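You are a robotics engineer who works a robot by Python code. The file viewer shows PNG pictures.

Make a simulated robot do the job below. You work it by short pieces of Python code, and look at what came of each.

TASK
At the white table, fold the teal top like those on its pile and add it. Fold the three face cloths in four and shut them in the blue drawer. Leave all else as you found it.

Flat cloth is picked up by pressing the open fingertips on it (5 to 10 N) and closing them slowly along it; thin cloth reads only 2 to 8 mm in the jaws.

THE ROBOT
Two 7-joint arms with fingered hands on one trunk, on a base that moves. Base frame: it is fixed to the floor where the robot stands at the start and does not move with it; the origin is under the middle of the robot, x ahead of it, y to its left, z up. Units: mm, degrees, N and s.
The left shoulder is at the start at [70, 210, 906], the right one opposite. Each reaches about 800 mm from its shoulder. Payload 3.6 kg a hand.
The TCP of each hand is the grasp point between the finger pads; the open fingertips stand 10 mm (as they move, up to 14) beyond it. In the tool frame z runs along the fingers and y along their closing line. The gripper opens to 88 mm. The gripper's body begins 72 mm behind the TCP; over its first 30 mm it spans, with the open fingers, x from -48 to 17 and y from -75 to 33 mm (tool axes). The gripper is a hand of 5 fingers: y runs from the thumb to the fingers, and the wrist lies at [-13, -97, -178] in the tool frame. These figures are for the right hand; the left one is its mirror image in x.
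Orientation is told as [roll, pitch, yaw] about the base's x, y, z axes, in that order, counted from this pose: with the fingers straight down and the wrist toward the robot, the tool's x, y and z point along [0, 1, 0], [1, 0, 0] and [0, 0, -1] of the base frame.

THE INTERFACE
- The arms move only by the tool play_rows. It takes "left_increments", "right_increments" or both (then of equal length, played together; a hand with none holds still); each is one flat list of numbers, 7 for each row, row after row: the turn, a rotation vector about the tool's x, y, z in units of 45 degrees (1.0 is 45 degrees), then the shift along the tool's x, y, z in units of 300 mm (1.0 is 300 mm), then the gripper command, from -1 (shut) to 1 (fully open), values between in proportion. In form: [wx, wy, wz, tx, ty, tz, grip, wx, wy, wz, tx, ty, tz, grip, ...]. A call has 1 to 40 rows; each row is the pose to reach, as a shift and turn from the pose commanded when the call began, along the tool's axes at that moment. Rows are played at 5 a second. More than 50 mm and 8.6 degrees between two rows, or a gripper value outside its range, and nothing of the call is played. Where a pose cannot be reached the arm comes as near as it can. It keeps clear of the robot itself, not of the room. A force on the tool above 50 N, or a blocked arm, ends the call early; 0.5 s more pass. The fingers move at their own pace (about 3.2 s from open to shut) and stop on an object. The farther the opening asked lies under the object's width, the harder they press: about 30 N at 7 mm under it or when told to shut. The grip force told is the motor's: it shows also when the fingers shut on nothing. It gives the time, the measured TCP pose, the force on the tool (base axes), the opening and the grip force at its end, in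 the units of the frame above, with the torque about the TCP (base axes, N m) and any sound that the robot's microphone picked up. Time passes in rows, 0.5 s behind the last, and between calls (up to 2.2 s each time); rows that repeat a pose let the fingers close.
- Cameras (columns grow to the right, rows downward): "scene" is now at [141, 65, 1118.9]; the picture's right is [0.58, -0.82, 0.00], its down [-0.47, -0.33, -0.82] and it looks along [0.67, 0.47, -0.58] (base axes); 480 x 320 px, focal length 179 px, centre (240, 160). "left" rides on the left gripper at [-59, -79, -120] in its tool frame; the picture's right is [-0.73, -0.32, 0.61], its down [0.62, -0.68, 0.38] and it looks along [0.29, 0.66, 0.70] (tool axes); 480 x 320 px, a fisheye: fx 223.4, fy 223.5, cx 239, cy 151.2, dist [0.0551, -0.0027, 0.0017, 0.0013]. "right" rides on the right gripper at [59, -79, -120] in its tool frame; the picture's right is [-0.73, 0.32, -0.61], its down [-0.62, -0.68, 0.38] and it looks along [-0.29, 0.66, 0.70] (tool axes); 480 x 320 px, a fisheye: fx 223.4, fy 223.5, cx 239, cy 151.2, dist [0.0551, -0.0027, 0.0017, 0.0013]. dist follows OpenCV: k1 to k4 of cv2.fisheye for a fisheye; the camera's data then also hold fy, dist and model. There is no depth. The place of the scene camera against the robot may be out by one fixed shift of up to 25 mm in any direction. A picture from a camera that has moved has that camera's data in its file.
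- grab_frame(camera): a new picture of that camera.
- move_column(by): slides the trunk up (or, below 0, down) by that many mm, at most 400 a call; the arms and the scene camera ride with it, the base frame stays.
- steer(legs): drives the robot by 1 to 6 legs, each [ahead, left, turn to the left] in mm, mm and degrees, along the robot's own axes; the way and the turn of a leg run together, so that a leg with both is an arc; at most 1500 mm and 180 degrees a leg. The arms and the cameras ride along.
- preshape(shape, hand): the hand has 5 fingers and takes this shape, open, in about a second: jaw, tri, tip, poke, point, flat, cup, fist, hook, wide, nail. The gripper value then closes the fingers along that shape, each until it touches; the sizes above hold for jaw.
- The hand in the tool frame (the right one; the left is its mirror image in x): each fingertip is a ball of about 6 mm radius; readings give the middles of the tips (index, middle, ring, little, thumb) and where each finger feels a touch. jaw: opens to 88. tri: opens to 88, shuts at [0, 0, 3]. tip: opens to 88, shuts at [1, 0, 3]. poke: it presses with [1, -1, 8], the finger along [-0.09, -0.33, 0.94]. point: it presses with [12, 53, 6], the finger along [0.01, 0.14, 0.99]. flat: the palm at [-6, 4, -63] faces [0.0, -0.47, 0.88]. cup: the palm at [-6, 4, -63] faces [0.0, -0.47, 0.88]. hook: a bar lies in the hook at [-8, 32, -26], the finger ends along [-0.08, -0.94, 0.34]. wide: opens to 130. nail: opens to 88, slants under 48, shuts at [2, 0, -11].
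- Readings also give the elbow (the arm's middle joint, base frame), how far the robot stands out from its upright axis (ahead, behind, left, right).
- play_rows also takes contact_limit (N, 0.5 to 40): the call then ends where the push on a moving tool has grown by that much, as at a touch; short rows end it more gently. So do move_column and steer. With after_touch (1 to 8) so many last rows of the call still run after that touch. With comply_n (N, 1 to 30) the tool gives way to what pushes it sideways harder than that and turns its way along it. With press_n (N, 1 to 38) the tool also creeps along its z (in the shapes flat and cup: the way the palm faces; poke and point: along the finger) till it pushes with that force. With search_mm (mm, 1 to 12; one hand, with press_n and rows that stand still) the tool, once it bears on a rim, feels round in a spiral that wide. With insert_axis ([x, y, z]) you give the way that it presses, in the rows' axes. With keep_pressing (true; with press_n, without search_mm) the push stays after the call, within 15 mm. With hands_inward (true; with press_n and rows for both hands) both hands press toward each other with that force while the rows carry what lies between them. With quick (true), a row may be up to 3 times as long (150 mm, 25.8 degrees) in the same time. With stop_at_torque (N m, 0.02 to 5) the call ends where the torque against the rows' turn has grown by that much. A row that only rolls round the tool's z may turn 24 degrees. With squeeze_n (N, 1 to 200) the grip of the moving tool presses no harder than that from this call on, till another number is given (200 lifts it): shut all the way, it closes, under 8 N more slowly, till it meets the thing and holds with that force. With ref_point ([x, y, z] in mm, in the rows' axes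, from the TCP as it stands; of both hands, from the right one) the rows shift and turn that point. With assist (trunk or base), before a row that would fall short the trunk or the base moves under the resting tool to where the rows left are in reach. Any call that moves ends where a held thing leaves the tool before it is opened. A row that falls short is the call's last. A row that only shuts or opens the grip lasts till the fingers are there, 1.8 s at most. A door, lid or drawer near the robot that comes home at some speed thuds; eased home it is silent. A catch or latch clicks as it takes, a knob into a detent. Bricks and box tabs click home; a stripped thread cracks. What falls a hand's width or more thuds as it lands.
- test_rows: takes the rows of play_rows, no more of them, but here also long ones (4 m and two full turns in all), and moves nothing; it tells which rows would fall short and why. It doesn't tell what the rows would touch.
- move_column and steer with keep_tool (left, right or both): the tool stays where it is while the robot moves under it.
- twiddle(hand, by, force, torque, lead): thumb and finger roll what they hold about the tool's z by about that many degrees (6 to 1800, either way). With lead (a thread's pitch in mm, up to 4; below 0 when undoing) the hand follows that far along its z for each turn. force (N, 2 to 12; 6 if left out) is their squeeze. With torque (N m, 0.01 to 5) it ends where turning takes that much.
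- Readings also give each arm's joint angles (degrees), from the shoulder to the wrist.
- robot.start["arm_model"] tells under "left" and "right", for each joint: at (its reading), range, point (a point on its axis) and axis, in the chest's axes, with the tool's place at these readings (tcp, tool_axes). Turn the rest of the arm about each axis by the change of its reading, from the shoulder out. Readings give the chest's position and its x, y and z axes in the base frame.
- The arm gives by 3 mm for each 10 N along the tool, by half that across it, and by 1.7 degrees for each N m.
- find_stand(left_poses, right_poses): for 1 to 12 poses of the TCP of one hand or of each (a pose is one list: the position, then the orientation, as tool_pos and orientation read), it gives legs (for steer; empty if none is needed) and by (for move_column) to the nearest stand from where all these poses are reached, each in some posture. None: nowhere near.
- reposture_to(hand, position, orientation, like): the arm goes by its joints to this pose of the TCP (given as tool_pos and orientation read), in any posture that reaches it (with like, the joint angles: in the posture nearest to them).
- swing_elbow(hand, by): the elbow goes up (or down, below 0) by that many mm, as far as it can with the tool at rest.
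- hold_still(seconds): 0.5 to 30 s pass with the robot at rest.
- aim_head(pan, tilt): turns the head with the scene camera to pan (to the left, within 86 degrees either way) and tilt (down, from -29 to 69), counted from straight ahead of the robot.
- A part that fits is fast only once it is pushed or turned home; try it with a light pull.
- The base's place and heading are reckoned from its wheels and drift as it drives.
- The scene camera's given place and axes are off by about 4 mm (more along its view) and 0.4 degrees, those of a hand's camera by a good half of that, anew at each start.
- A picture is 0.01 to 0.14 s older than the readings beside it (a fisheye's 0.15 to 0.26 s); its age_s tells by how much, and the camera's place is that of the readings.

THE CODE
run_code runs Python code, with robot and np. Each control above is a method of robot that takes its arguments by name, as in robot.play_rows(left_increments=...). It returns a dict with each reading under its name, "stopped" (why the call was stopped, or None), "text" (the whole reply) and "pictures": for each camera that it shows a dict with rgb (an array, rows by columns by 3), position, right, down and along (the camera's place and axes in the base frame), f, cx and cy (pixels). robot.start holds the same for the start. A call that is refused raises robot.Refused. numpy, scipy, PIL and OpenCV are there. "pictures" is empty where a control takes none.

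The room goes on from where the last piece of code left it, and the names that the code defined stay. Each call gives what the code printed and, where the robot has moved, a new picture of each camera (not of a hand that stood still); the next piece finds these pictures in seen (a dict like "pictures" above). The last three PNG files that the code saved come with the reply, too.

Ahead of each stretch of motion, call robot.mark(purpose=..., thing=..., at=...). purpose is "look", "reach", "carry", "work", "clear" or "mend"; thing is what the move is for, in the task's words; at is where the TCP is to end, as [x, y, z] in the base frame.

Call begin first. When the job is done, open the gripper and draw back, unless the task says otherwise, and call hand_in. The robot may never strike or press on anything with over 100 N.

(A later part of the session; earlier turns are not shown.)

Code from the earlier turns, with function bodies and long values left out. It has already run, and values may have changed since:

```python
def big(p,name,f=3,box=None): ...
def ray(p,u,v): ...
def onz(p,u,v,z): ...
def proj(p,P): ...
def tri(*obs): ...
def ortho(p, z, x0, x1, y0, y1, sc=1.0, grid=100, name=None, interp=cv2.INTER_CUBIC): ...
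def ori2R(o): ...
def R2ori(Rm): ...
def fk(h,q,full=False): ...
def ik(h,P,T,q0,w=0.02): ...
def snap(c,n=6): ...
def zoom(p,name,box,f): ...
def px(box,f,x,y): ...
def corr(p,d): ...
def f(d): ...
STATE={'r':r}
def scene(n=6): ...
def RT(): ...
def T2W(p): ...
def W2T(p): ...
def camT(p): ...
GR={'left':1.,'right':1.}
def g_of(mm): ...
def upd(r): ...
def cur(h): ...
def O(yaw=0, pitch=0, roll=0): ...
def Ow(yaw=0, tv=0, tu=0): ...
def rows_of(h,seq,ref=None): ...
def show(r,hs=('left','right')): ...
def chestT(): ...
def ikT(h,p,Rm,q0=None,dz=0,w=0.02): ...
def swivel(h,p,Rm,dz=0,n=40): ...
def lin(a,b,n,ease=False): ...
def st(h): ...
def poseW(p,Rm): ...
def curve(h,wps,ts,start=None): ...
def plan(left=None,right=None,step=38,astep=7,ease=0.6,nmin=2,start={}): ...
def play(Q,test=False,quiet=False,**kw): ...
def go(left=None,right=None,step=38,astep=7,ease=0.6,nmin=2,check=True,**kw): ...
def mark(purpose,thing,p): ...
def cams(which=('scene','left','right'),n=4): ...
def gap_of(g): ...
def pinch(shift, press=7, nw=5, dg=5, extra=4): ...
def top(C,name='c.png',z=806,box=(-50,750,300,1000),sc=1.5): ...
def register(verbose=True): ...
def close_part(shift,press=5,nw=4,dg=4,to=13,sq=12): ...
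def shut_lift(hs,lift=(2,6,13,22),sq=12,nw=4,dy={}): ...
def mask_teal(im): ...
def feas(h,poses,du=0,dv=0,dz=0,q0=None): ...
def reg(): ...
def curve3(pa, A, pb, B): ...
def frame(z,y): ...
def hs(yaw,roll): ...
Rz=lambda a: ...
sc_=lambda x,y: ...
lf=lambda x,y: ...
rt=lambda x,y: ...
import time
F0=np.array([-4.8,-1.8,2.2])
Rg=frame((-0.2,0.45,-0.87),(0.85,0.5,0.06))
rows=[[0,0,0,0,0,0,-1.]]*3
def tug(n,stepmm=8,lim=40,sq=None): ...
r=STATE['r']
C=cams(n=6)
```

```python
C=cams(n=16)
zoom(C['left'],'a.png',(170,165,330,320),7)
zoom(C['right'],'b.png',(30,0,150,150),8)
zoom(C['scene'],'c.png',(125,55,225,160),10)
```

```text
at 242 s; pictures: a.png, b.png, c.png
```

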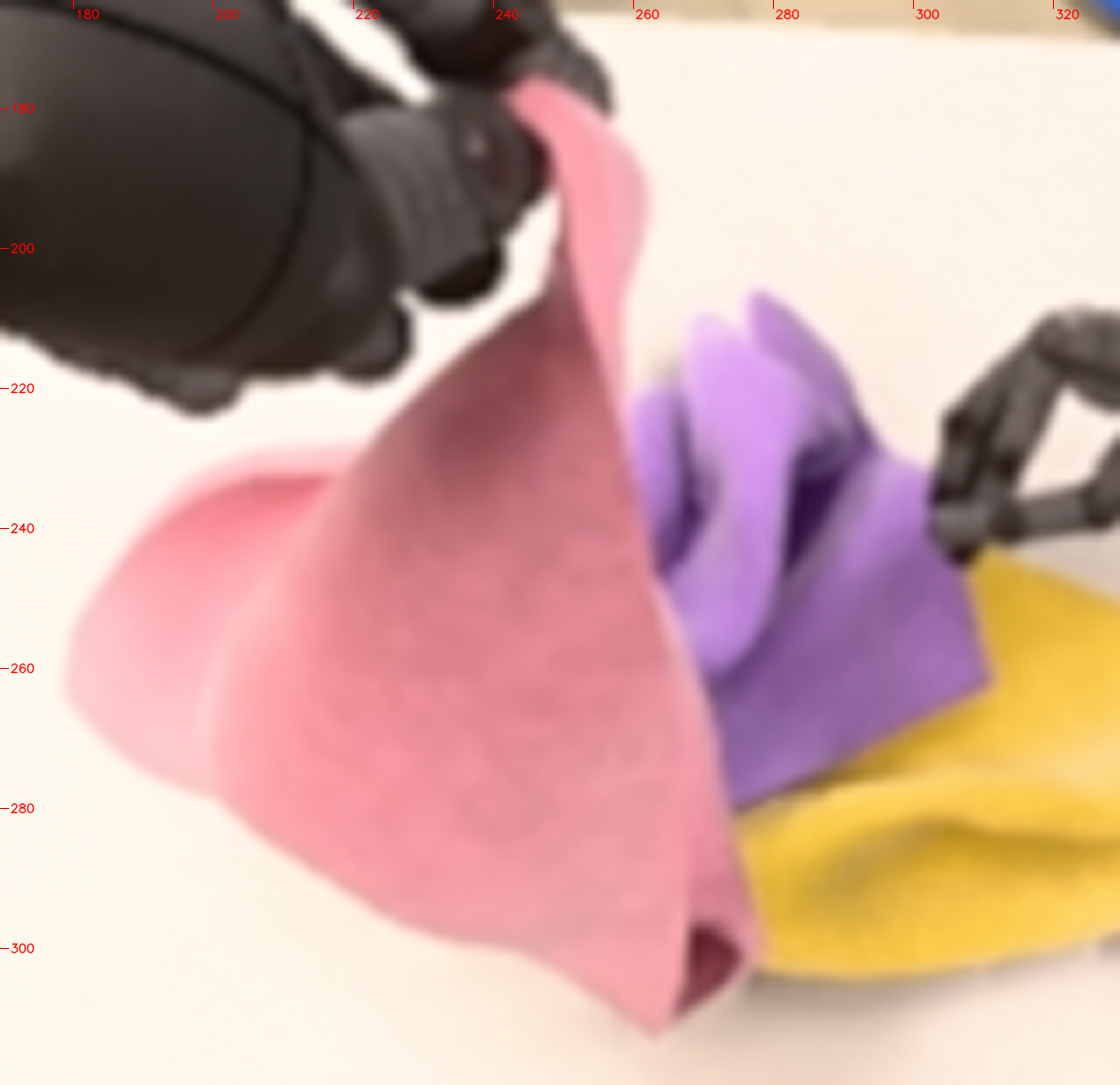

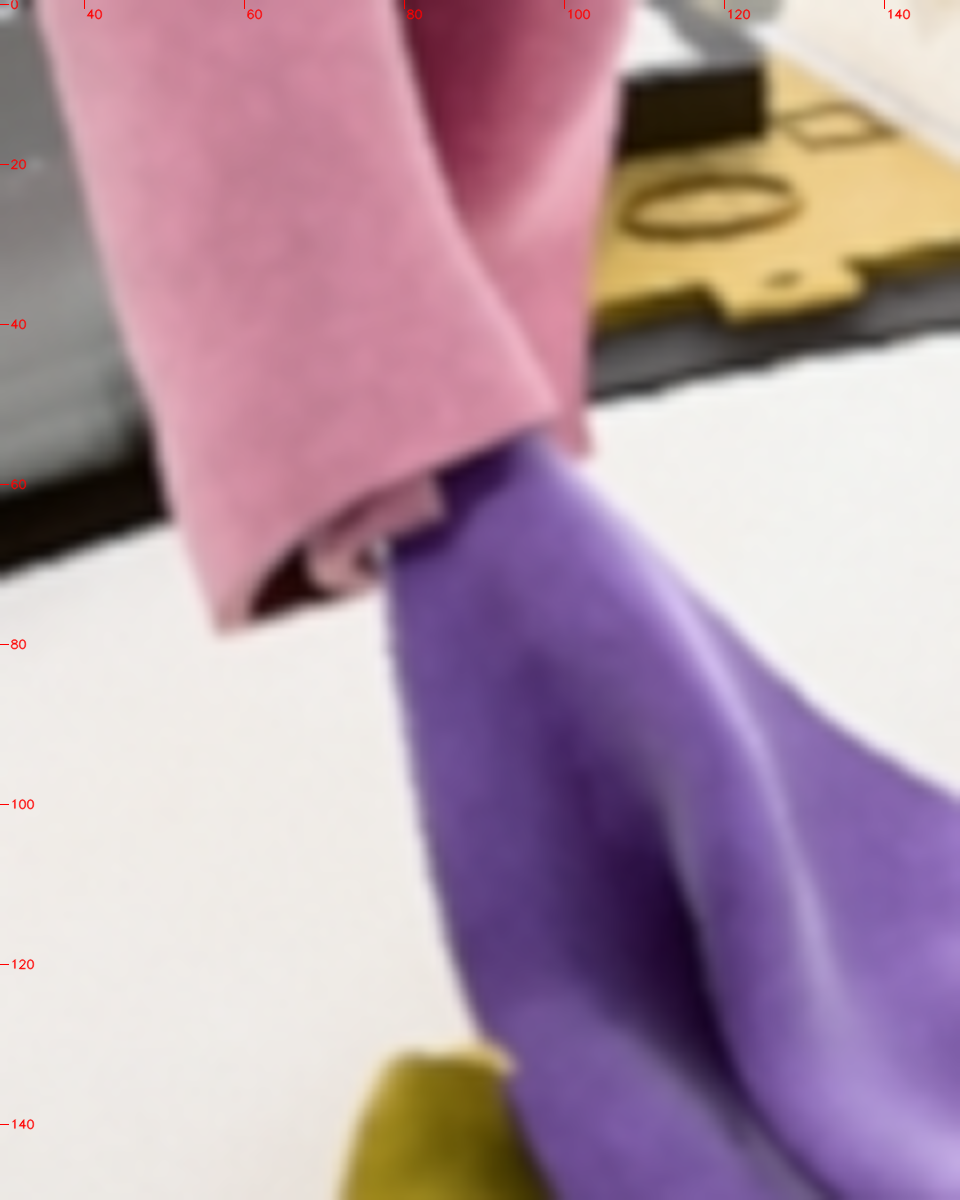

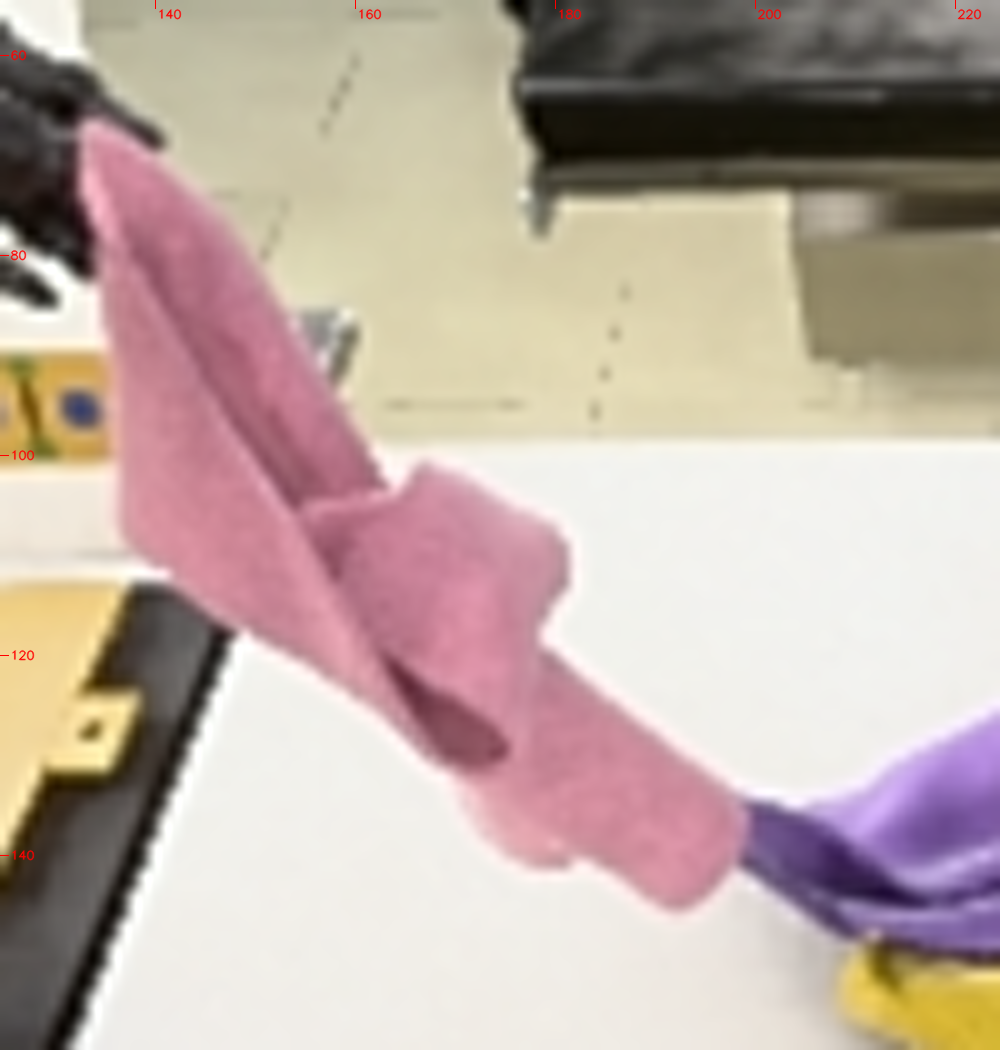

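```python
print('link',tri((C['right'],90,58),(C['scene'],198.5,137)))
print('tube low',tri((C['right'],57,78),(C['scene'],192,145.5)))
print('yellow link',tri((C['right'],92,131),(C['scene'],211.5,148.5)))
print('A?',tri((C['right'],103,56),(C['scene'],181,140.5)))
print('A?',tri((C['right'],103,56),(C['left'],178,262)))
print('purple free corner',tri((C['right'],217,283),(C['scene'],256,147.5),(C['left'],311,262)))
print('loop',tri((C['scene'],173,132),(C['left'],266,313)))
zoom(C['right'],'a.png',(0,0,480,320),3)
zoom(C['scene'],'b.png',(80,40,400,270),4)
```

```text
link (array([364.6, 677.7, 896.1]), [4.4, 4.4])
tube low (array([331.8, 697.5, 881.2]), [1.3, 1.3])
yellow link (array([348.8, 637.1, 844.5]), [0.2, 0.2])
A? (array([387.6, 752.7, 860.1]), [9.0, 9.0])
A? (array([401. , 787.9, 852.7]), [1.2, 1.2])
purple free corner (array([377.8, 468.2, 807.6]), [1.1, 1.7, 1.6])
loop (array([281.5, 721. , 997.1]), [4.3, 4.3])
at 242 s; pictures: a.png, b.png
```

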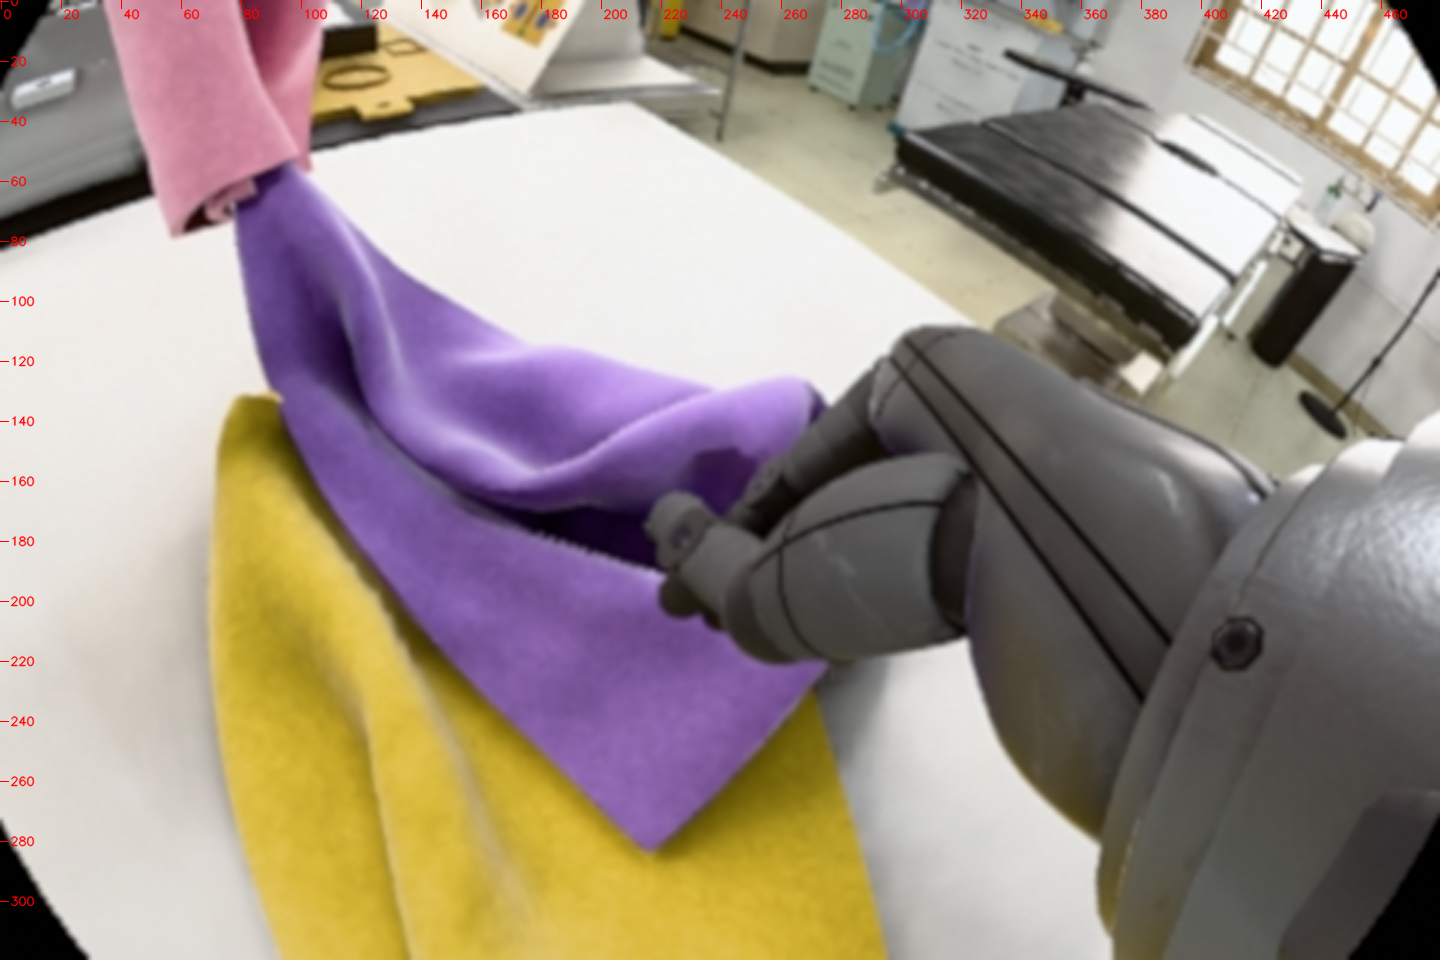

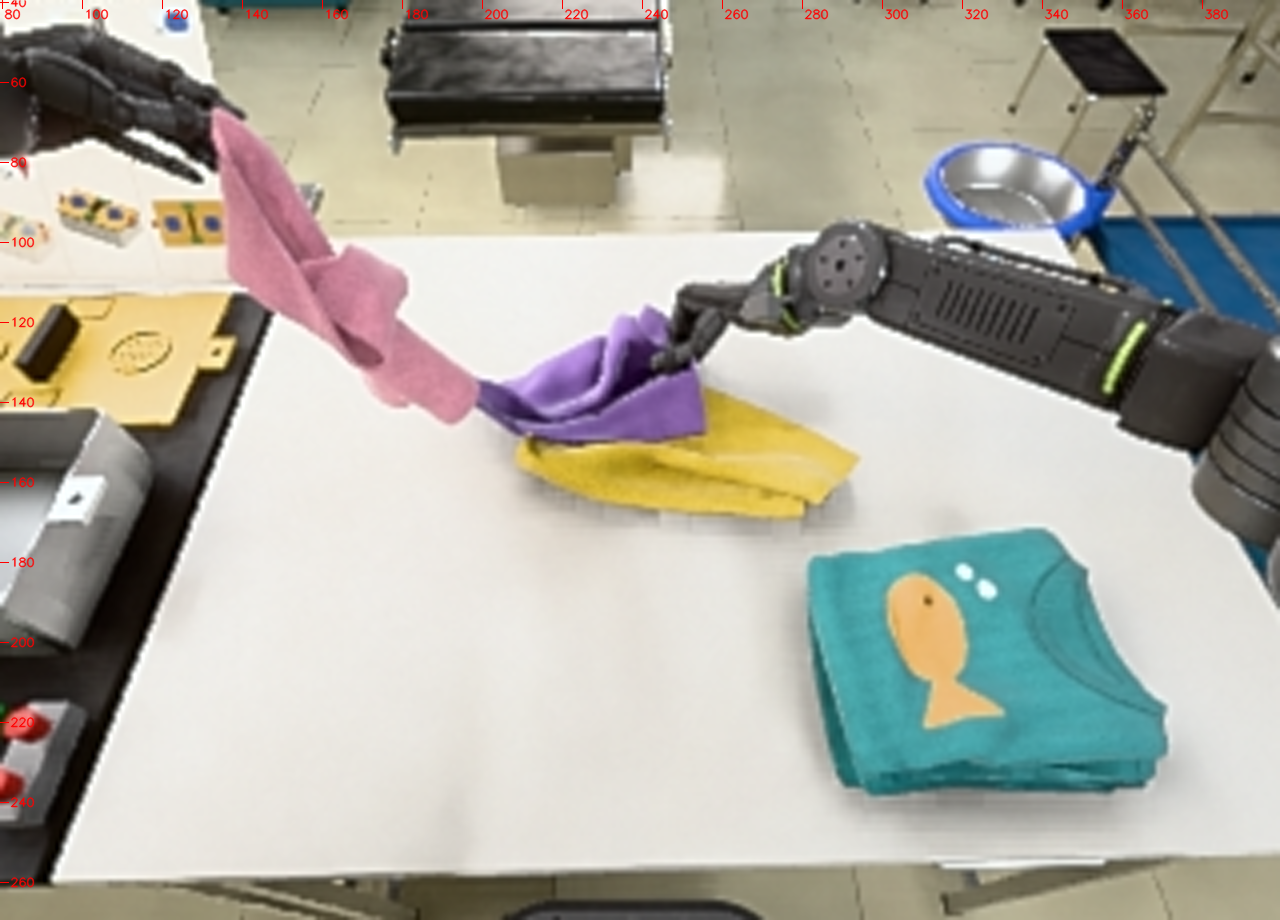

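```python
t0=time.time()
mark('mend','yellow face cloth (unhook it from the purple)',(322,598,880))
r=go(right=[((392,515,895),Ow(22,0,22),g_of(14)),((345,565,900),Ow(12,0,20),g_of(32)),((322,598,880),Ow(6,0,20),g_of(44))],step=28)
print(time.time()-t0,r['right_fingertips'])
C=cams(n=12)
zoom(C['scene'],'a.png',(170,110,270,185),12)
zoom(C['right'],'c.png',(80,80,320,320),5)
```

```text
TEST 7 ['every row is in reach']
r [322.3 597.4 880.3] [19.9 -2.2  5.6] F [ 0.3 -0.  -0.3] gap 45.2 0.1 q [72, 24, -95, 104, 31, -58, 95]
t 245.0 chest z 1185.7 right joints allow a turn about the tool's z of: [130.0, -150.0]
4.747669458389282 [[1.6, 31.2, 2.0], [-10.4, 27.9, 3.6], [-23.5, 27.3, -0.3], [-35.8, 30.8, -10.0], [-0.6, -29.1, 3.2]]
at 245 s; pictures: scene, right, a.png, c.png
```

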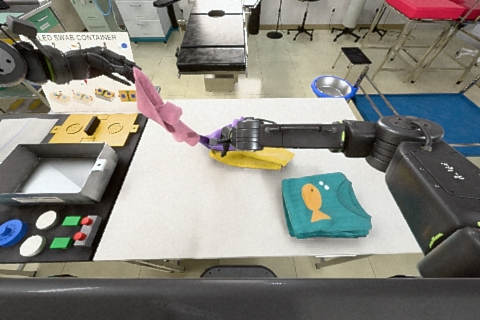

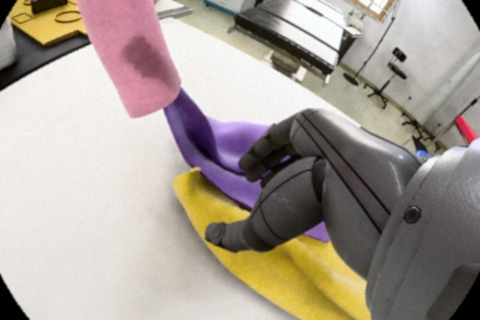

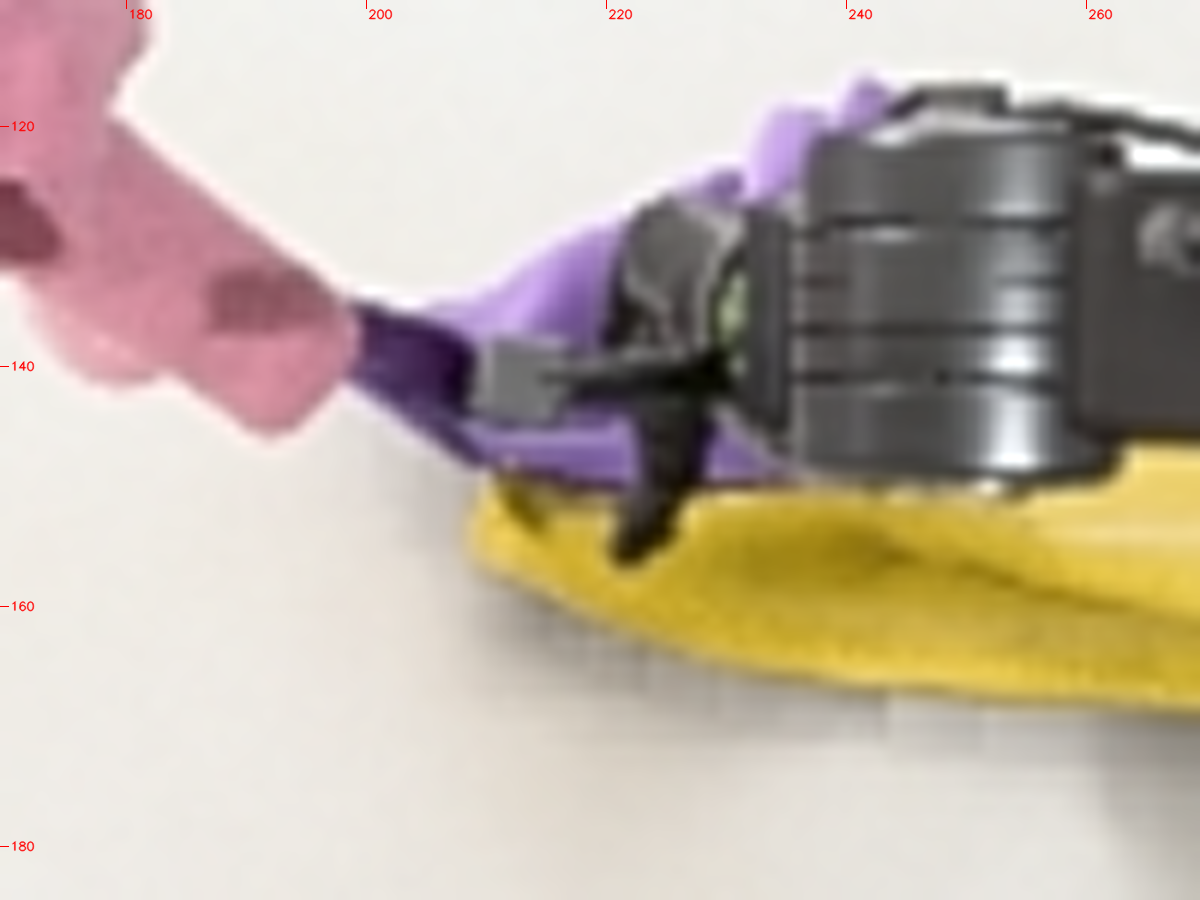

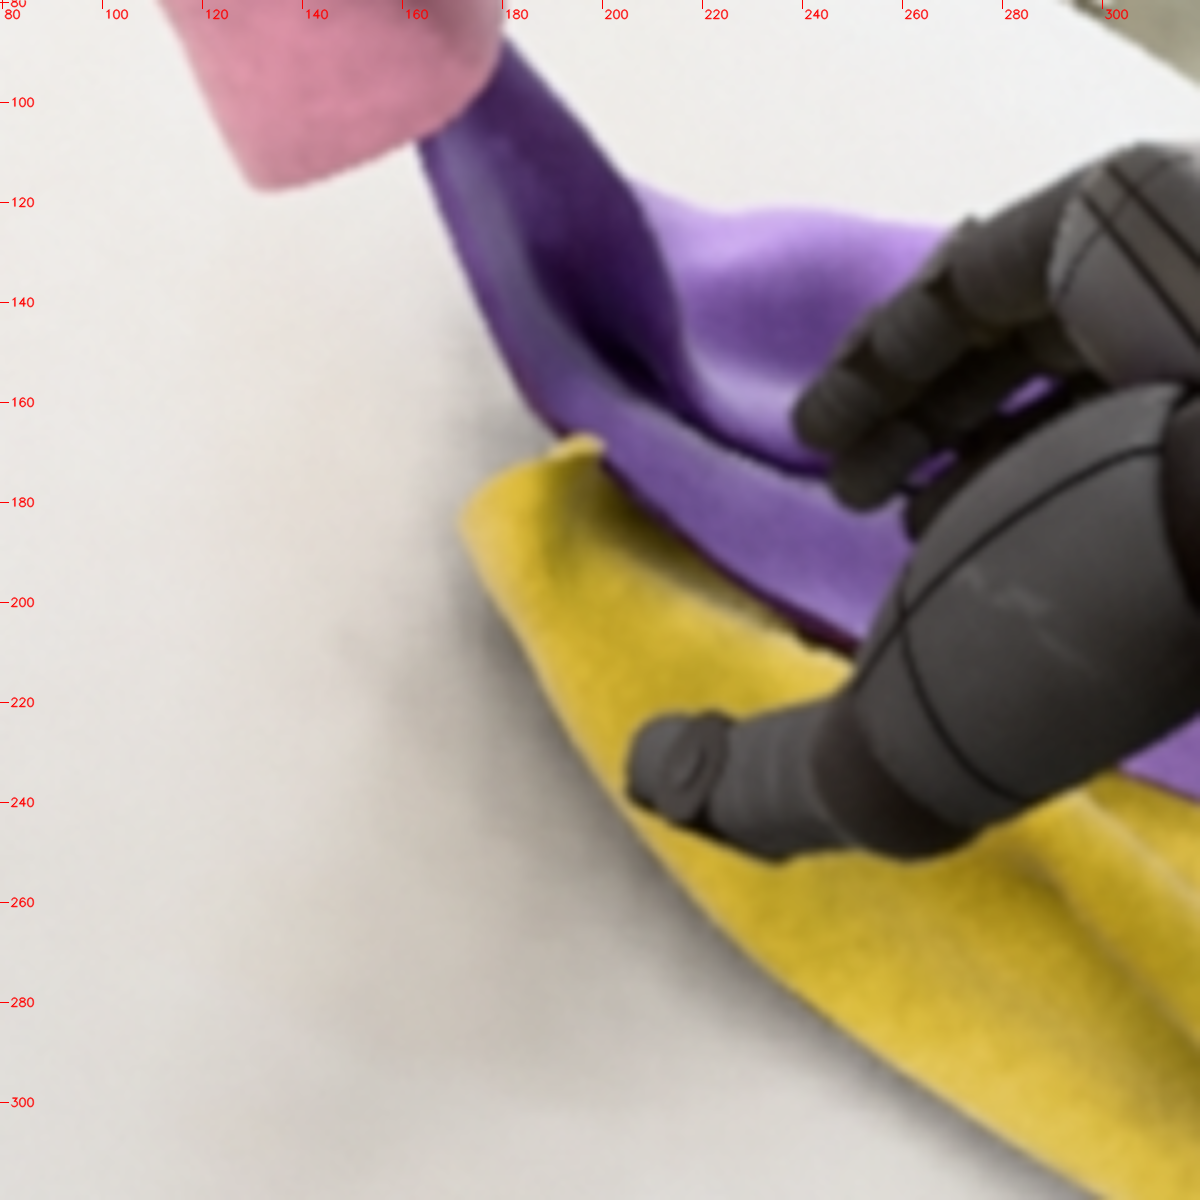

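```python
C=cams(('scene','right'),n=30)
zoom(C['right'],'a.png',(160,140,230,205),16)
print('tip',tri((C['right'],197,167),(C['scene'],211.5,148.3)))
print('roll end',tri((C['right'],172,183),(C['scene'],208.5,154.5)))
ortho(C['right'],832,270,400,540,700,6,grid=10,name='b.png')
ortho(C['scene'],832,270,400,540,700,6,grid=10,name='c.png');0
```

```text
tip (array([357.7, 637.4, 834.6]), [1.9, 1.9])
roll end (array([330. , 646.7, 832.6]), [1.9, 1.9])
at 245 s; pictures: a.png, b.png, c.png
```

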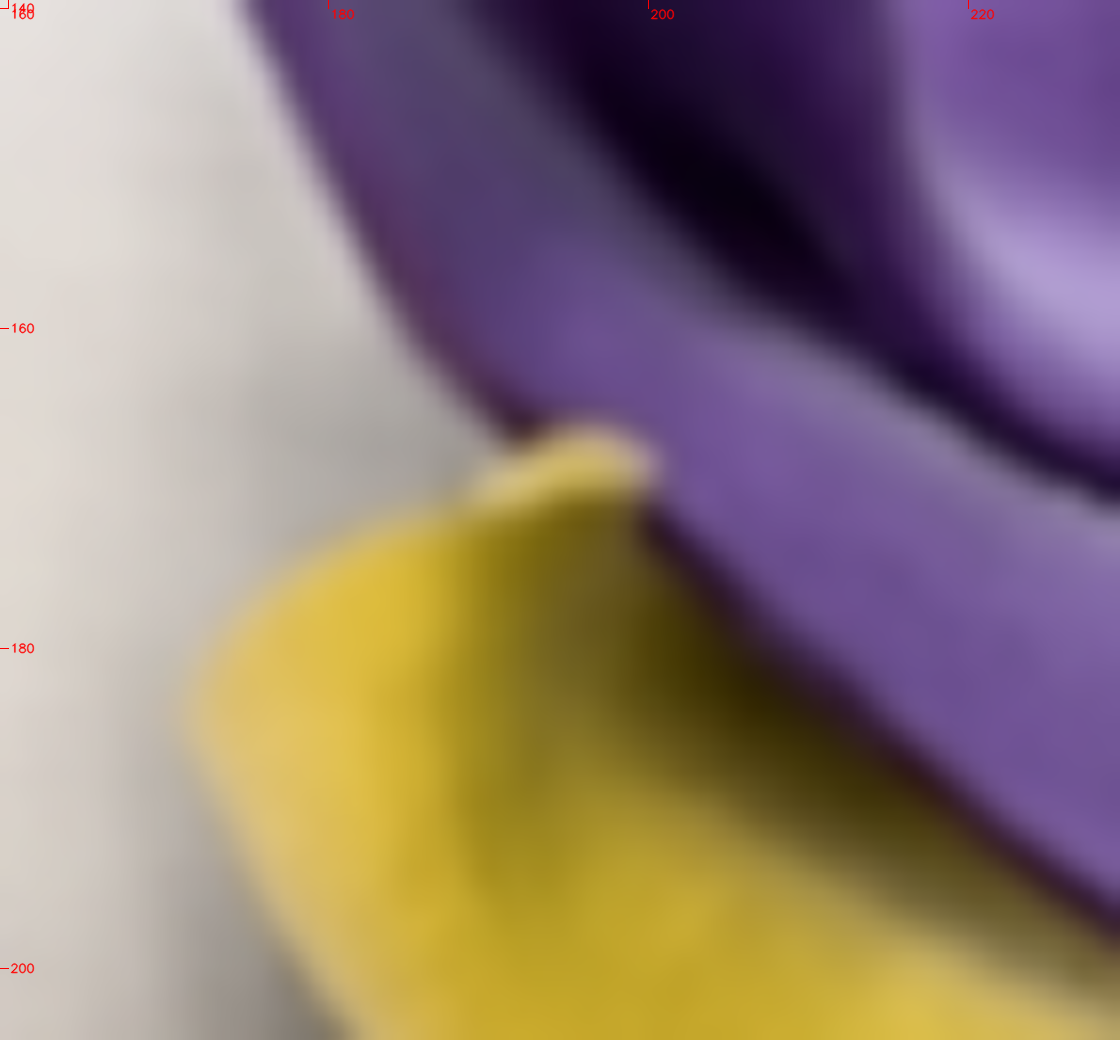

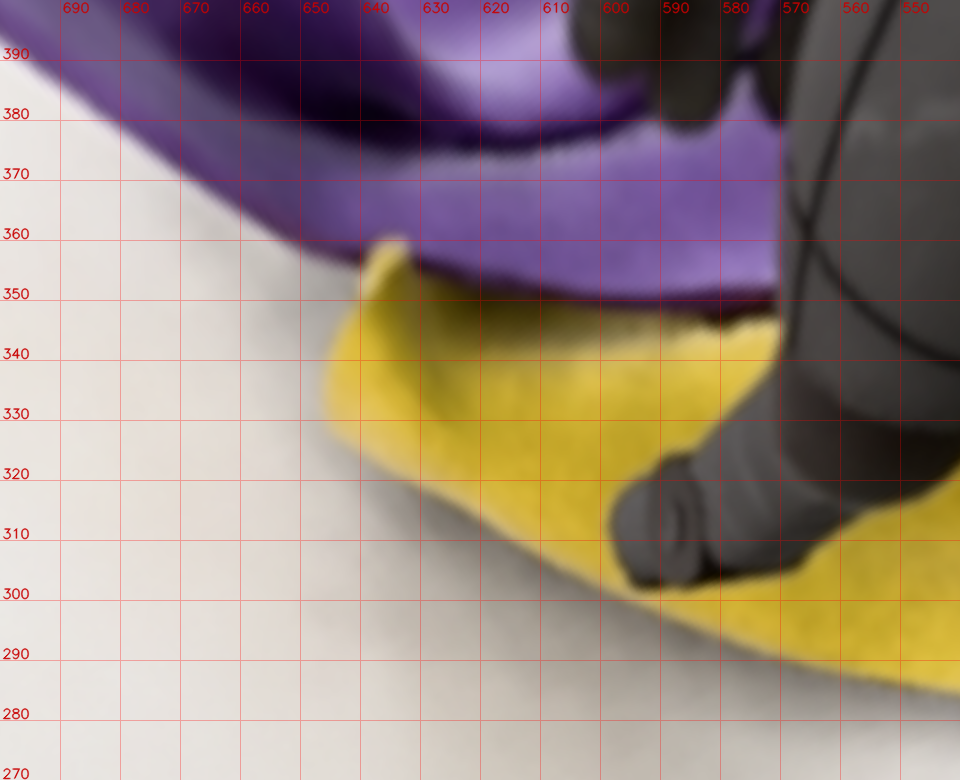

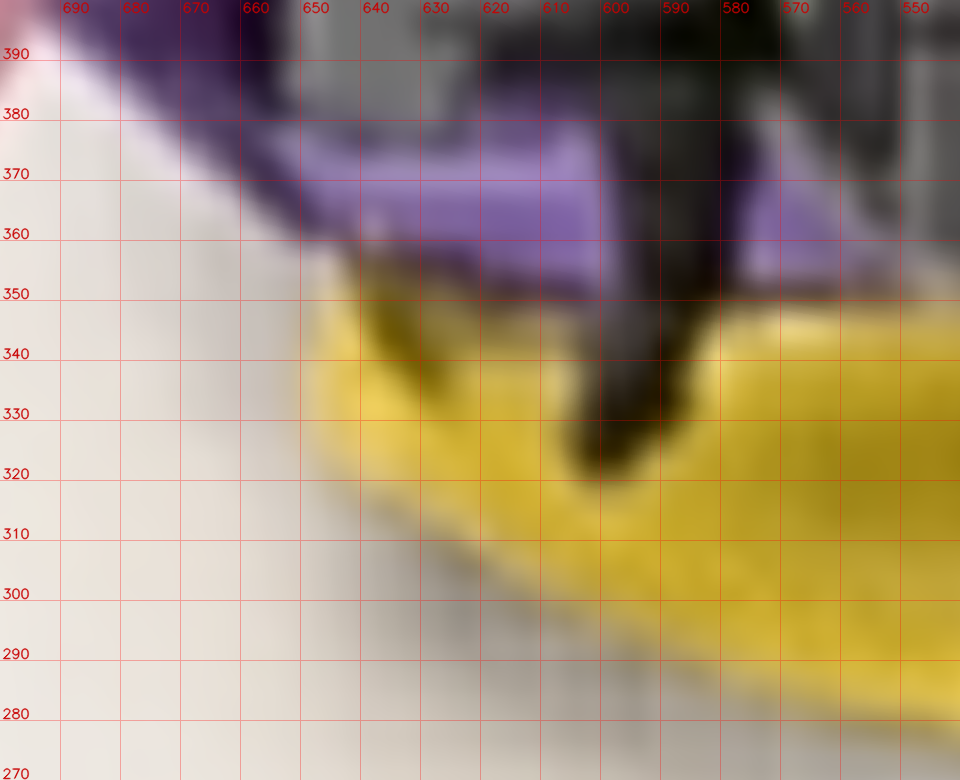

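```python
Rg=Ow(6,0,10)
print(feas('right',[((324,620,817),Rg)]))
mark('mend','yellow face cloth (unhook it from the purple)',(324,620,817))
r=go(right=[((322,612,848),Ow(6,0,14),g_of(42)),((323,621,818),Rg,g_of(40))],step=22)
rows=[[0,0,0,0,0,0,-1.]]*2;GR['right']=-1.
r=upd(robot.play_rows(right_increments=[float(x) for q in rows for x in q],squeeze_n=20));show(r,['right']);print(r['right_fingertips'])
C=cams(n=6)
zoom(C['right'],'c.png',(140,100,320,280),6);0
```

```text
[(0, 0, 90, 18)]
TEST 4 ['every row is in reach']
r [323.  621.  819.3] [10.  -1.2  5.9] F [ 0.8 -0.7  3.2] gap 40.5 0.2 q [69, 13, -100, 92, 29, -62, 94]
t 246.4 chest z 1184.0 right joints allow a turn about the tool's z of: [90.0, -60.0]
r [322.6 621.2 819.7] [10.  -1.1  5.9] F [-0.4 -0.3  4.4] gap 0.0 20.0 q [69, 13, -100, 92, 29, -62, 94]
t 248.8 chest z 1184.0 left_mean force: [-5.76, -3.16, 1.42] | right_mean force: [1.26, 0.15, 4.23] | right joints allow a turn about the tool's z of: [90.0, -60.0]
[[4.9, 4.3, 3.5], [-7.3, 4.8, 5.1], [-22.9, -0.7, -0.1], [-35.1, 0.3, -10.0], [1.3, -9.5, 3.7]]
at 249 s; pictures: scene, right, c.png
```

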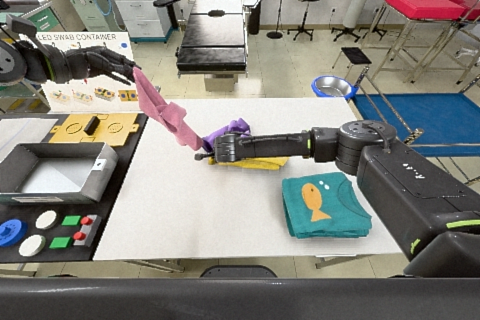

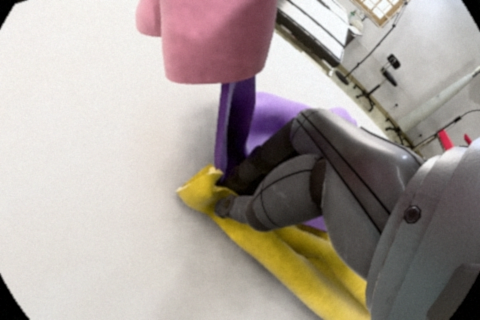

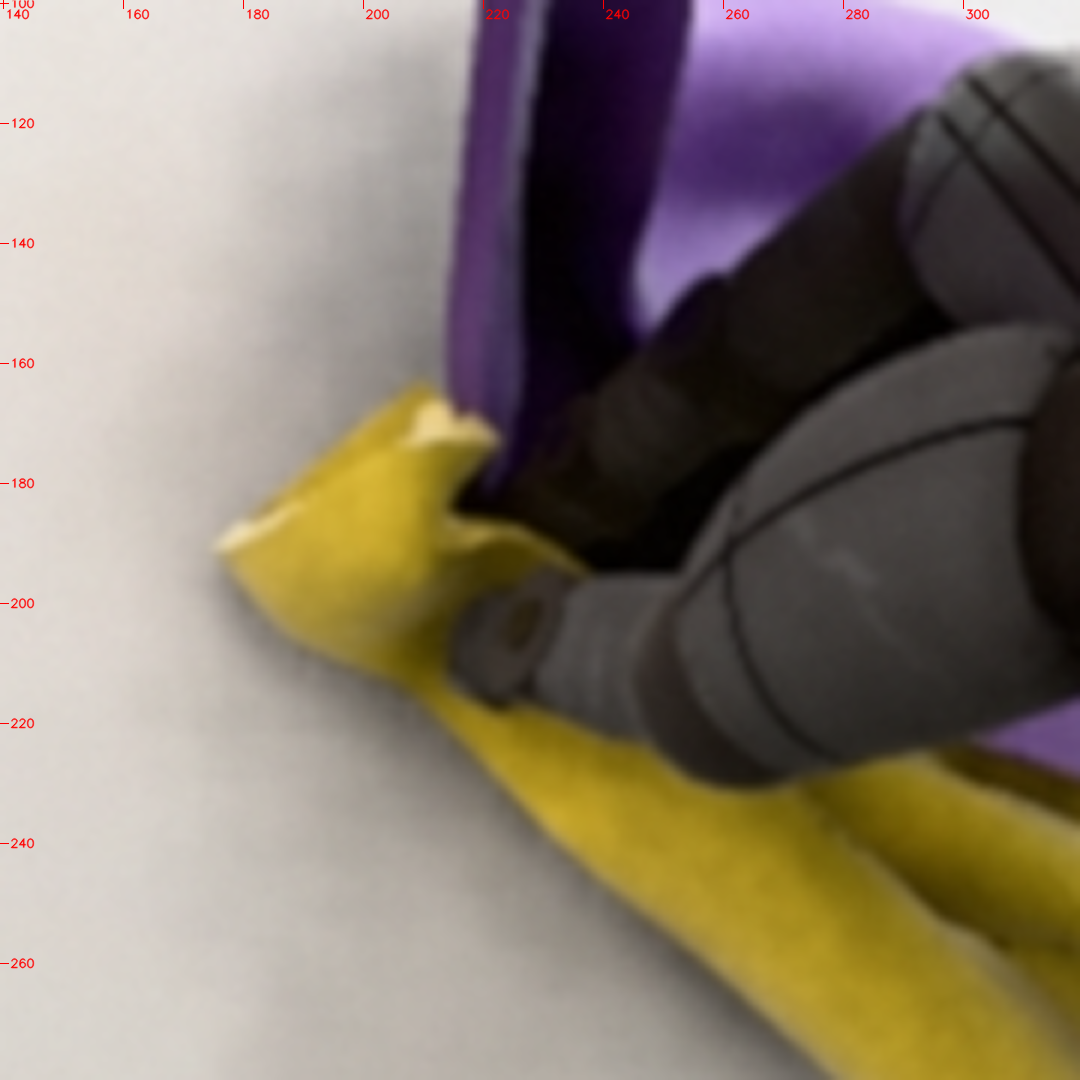

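```python
def hsr(yaw,roll): return hs(yaw,roll)
Lw=[((352,790,1115),hs(5,-60),-1.),((372,830,1040),hs(0,-62),-1.),((385,862,975),hs(-6,-65),-1.)]
Rw=[((318,605,850),Ow(6,0,18),-1.),((312,565,895),hs(0,38),-1.),((310,535,915),hs(-6,55),-1.)]
for a,b in zip(Lw,Rw): print(np.linalg.norm(np.array(a[0])-b[0]).round(0))
print(feas('left',[w[:2] for w in Lw]),feas('right',[w[:2] for w in Rw]))
r=go(left=Lw,right=Rw,step=26)
print(r['right_fingertips'])
C=cams(n=8)
zoom(C['scene'],'a.png',(110,80,320,220),6)
zoom(C['right'],'c.png',(100,60,320,280),5);0
```

```text
325.0
308.0
341.0
[(0, 0, 108, 35), (0, 0, 91, 18), (0, 0, 70, 6)] [(0, 0, 99, 22), (0, 0, 110, 33), (0, 0, 115, 28)]
TEST 9 ['every row is in reach']
l [385.2 863.  975.6] [-64.9  -0.1  -5.7] F [-5.6 -3.2  3.4] gap 0.0 19.7 q [52, 66, -62, 71, 152, -50, -15]
r [310.6 534.2 913.5] [55.   0.2 -6.1] F [ 1.   0.6 -1. ] gap 0.0 19.4 q [51, 46, -79, 115, 15, -33, 118]
t 252.6 chest z 1185.2 left joints allow a turn about the tool's z of: [40.0, -90.0] | right joints allow a turn about the tool's z of: [170.0, -340.0]
[[4.9, 4.3, 3.5], [-7.3, 4.8, 5.1], [-22.9, -0.7, -0.1], [-35.1, 0.3, -10.0], [0.4, -9.9, 2.9]]
at 253 s; pictures: scene, right, left, a.png, c.png
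```

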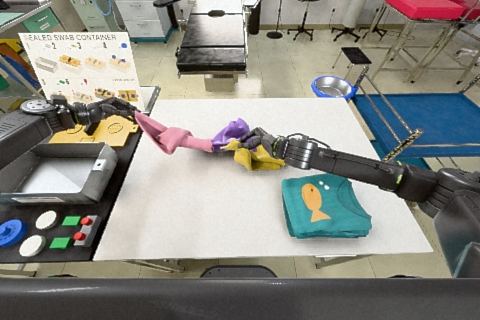

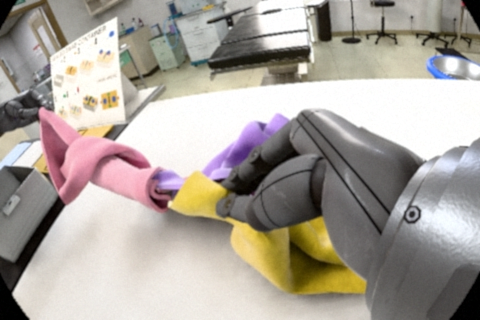

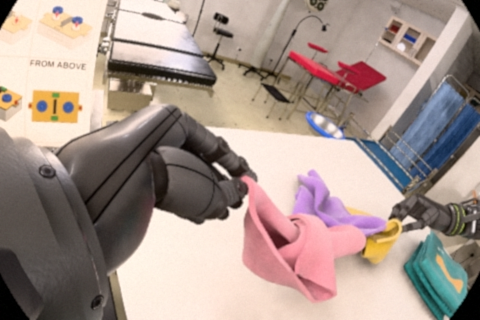

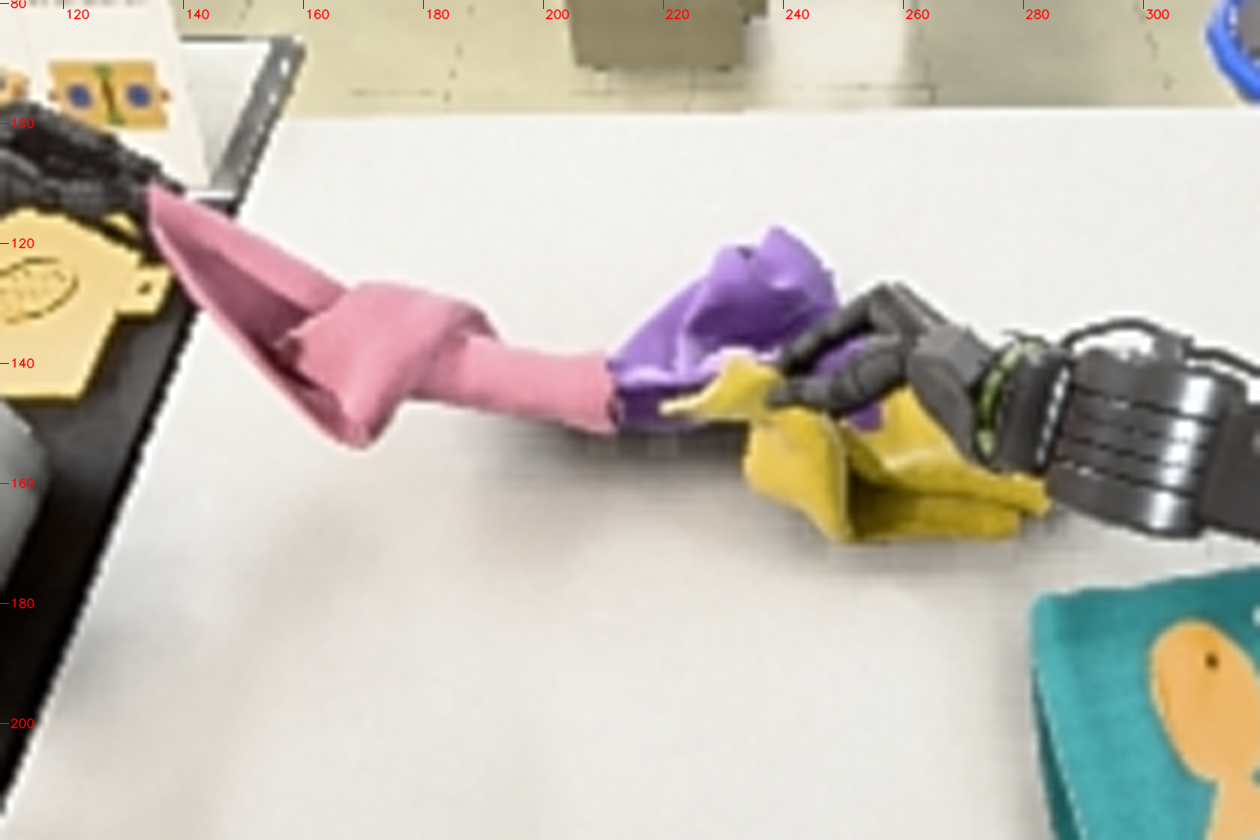

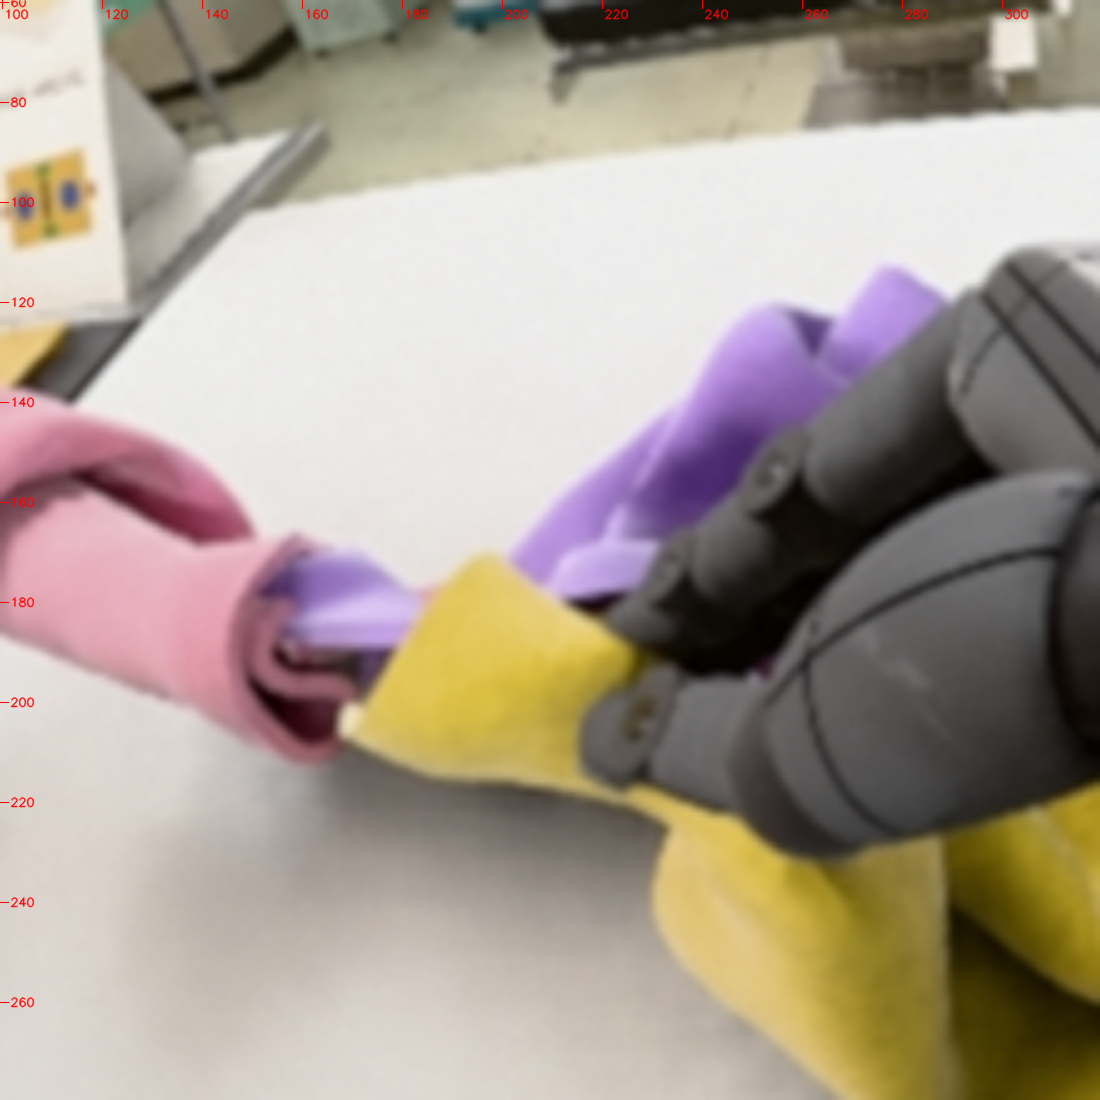

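```python
mark('mend','yellow face cloth (unhook it from the purple)',(295,470,905))
r=go(right=[((296,468,908),hs(-6,55),-1.)],step=12,contact_limit=9);show(r,['left'])
print(r['right_fingertips'],np.linalg.norm(cur('left')[0]-cur('right')[0]))
C=cams(n=8)
zoom(C['scene'],'a.png',(110,80,320,220),6)
zoom(C['left'],'b.png',(220,150,440,320),6)
zoom(C['right'],'c.png',(40,80,300,280),5);0
```

```text
TEST 6 ['every row is in reach']
STOPPED: stopped in row 6 (right hand): the force on the tool changed by as much as was asked; the commanded pose now lies on the row's line, as far along as the tool got
r [297.9 479.3 909.3] [55.2  0.2 -6. ] F [ 2.1  5.8 -0.3] gap 0.0 20.0 q [50, 56, -79, 118, 16, -25, 117]
t 256.1 chest z 1184.8 right joints allow a turn about the tool's z of: [170.0, -360.0] | stopped in row 6 (right hand): the force on the tool changed by as much as was asked; the commanded pose now lies on the row's line, as far along as the tool got
STOPPED: stopped in row 6 (right hand): the force on the tool changed by as much as was asked; the commanded pose now lies on the row's line, as far along as the tool got
l [384.9 856.6 974.4] [-65.1   0.1  -6.4] F [-7.  -7.3  2.1] gap 0.0 20.0 q [52, 66, -62, 72, 152, -50, -14]
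t 256.1 chest z 1184.8 right joints allow a turn about the tool's z of: [170.0, -360.0] | stopped in row 6 (right hand): the force on the tool changed by as much as was asked; the commanded pose now lies on the row's line, as far along as the tool got
[[5.2, 5.1, 3.7], [-7.3, 4.8, 5.1], [-22.9, -0.7, -0.1], [-35.1, 0.3, -10.0], [0.6, -8.8, 2.7]] 392.5600845730498
at 257 s; pictures: scene, right, left, a.png, b.png, c.png
```

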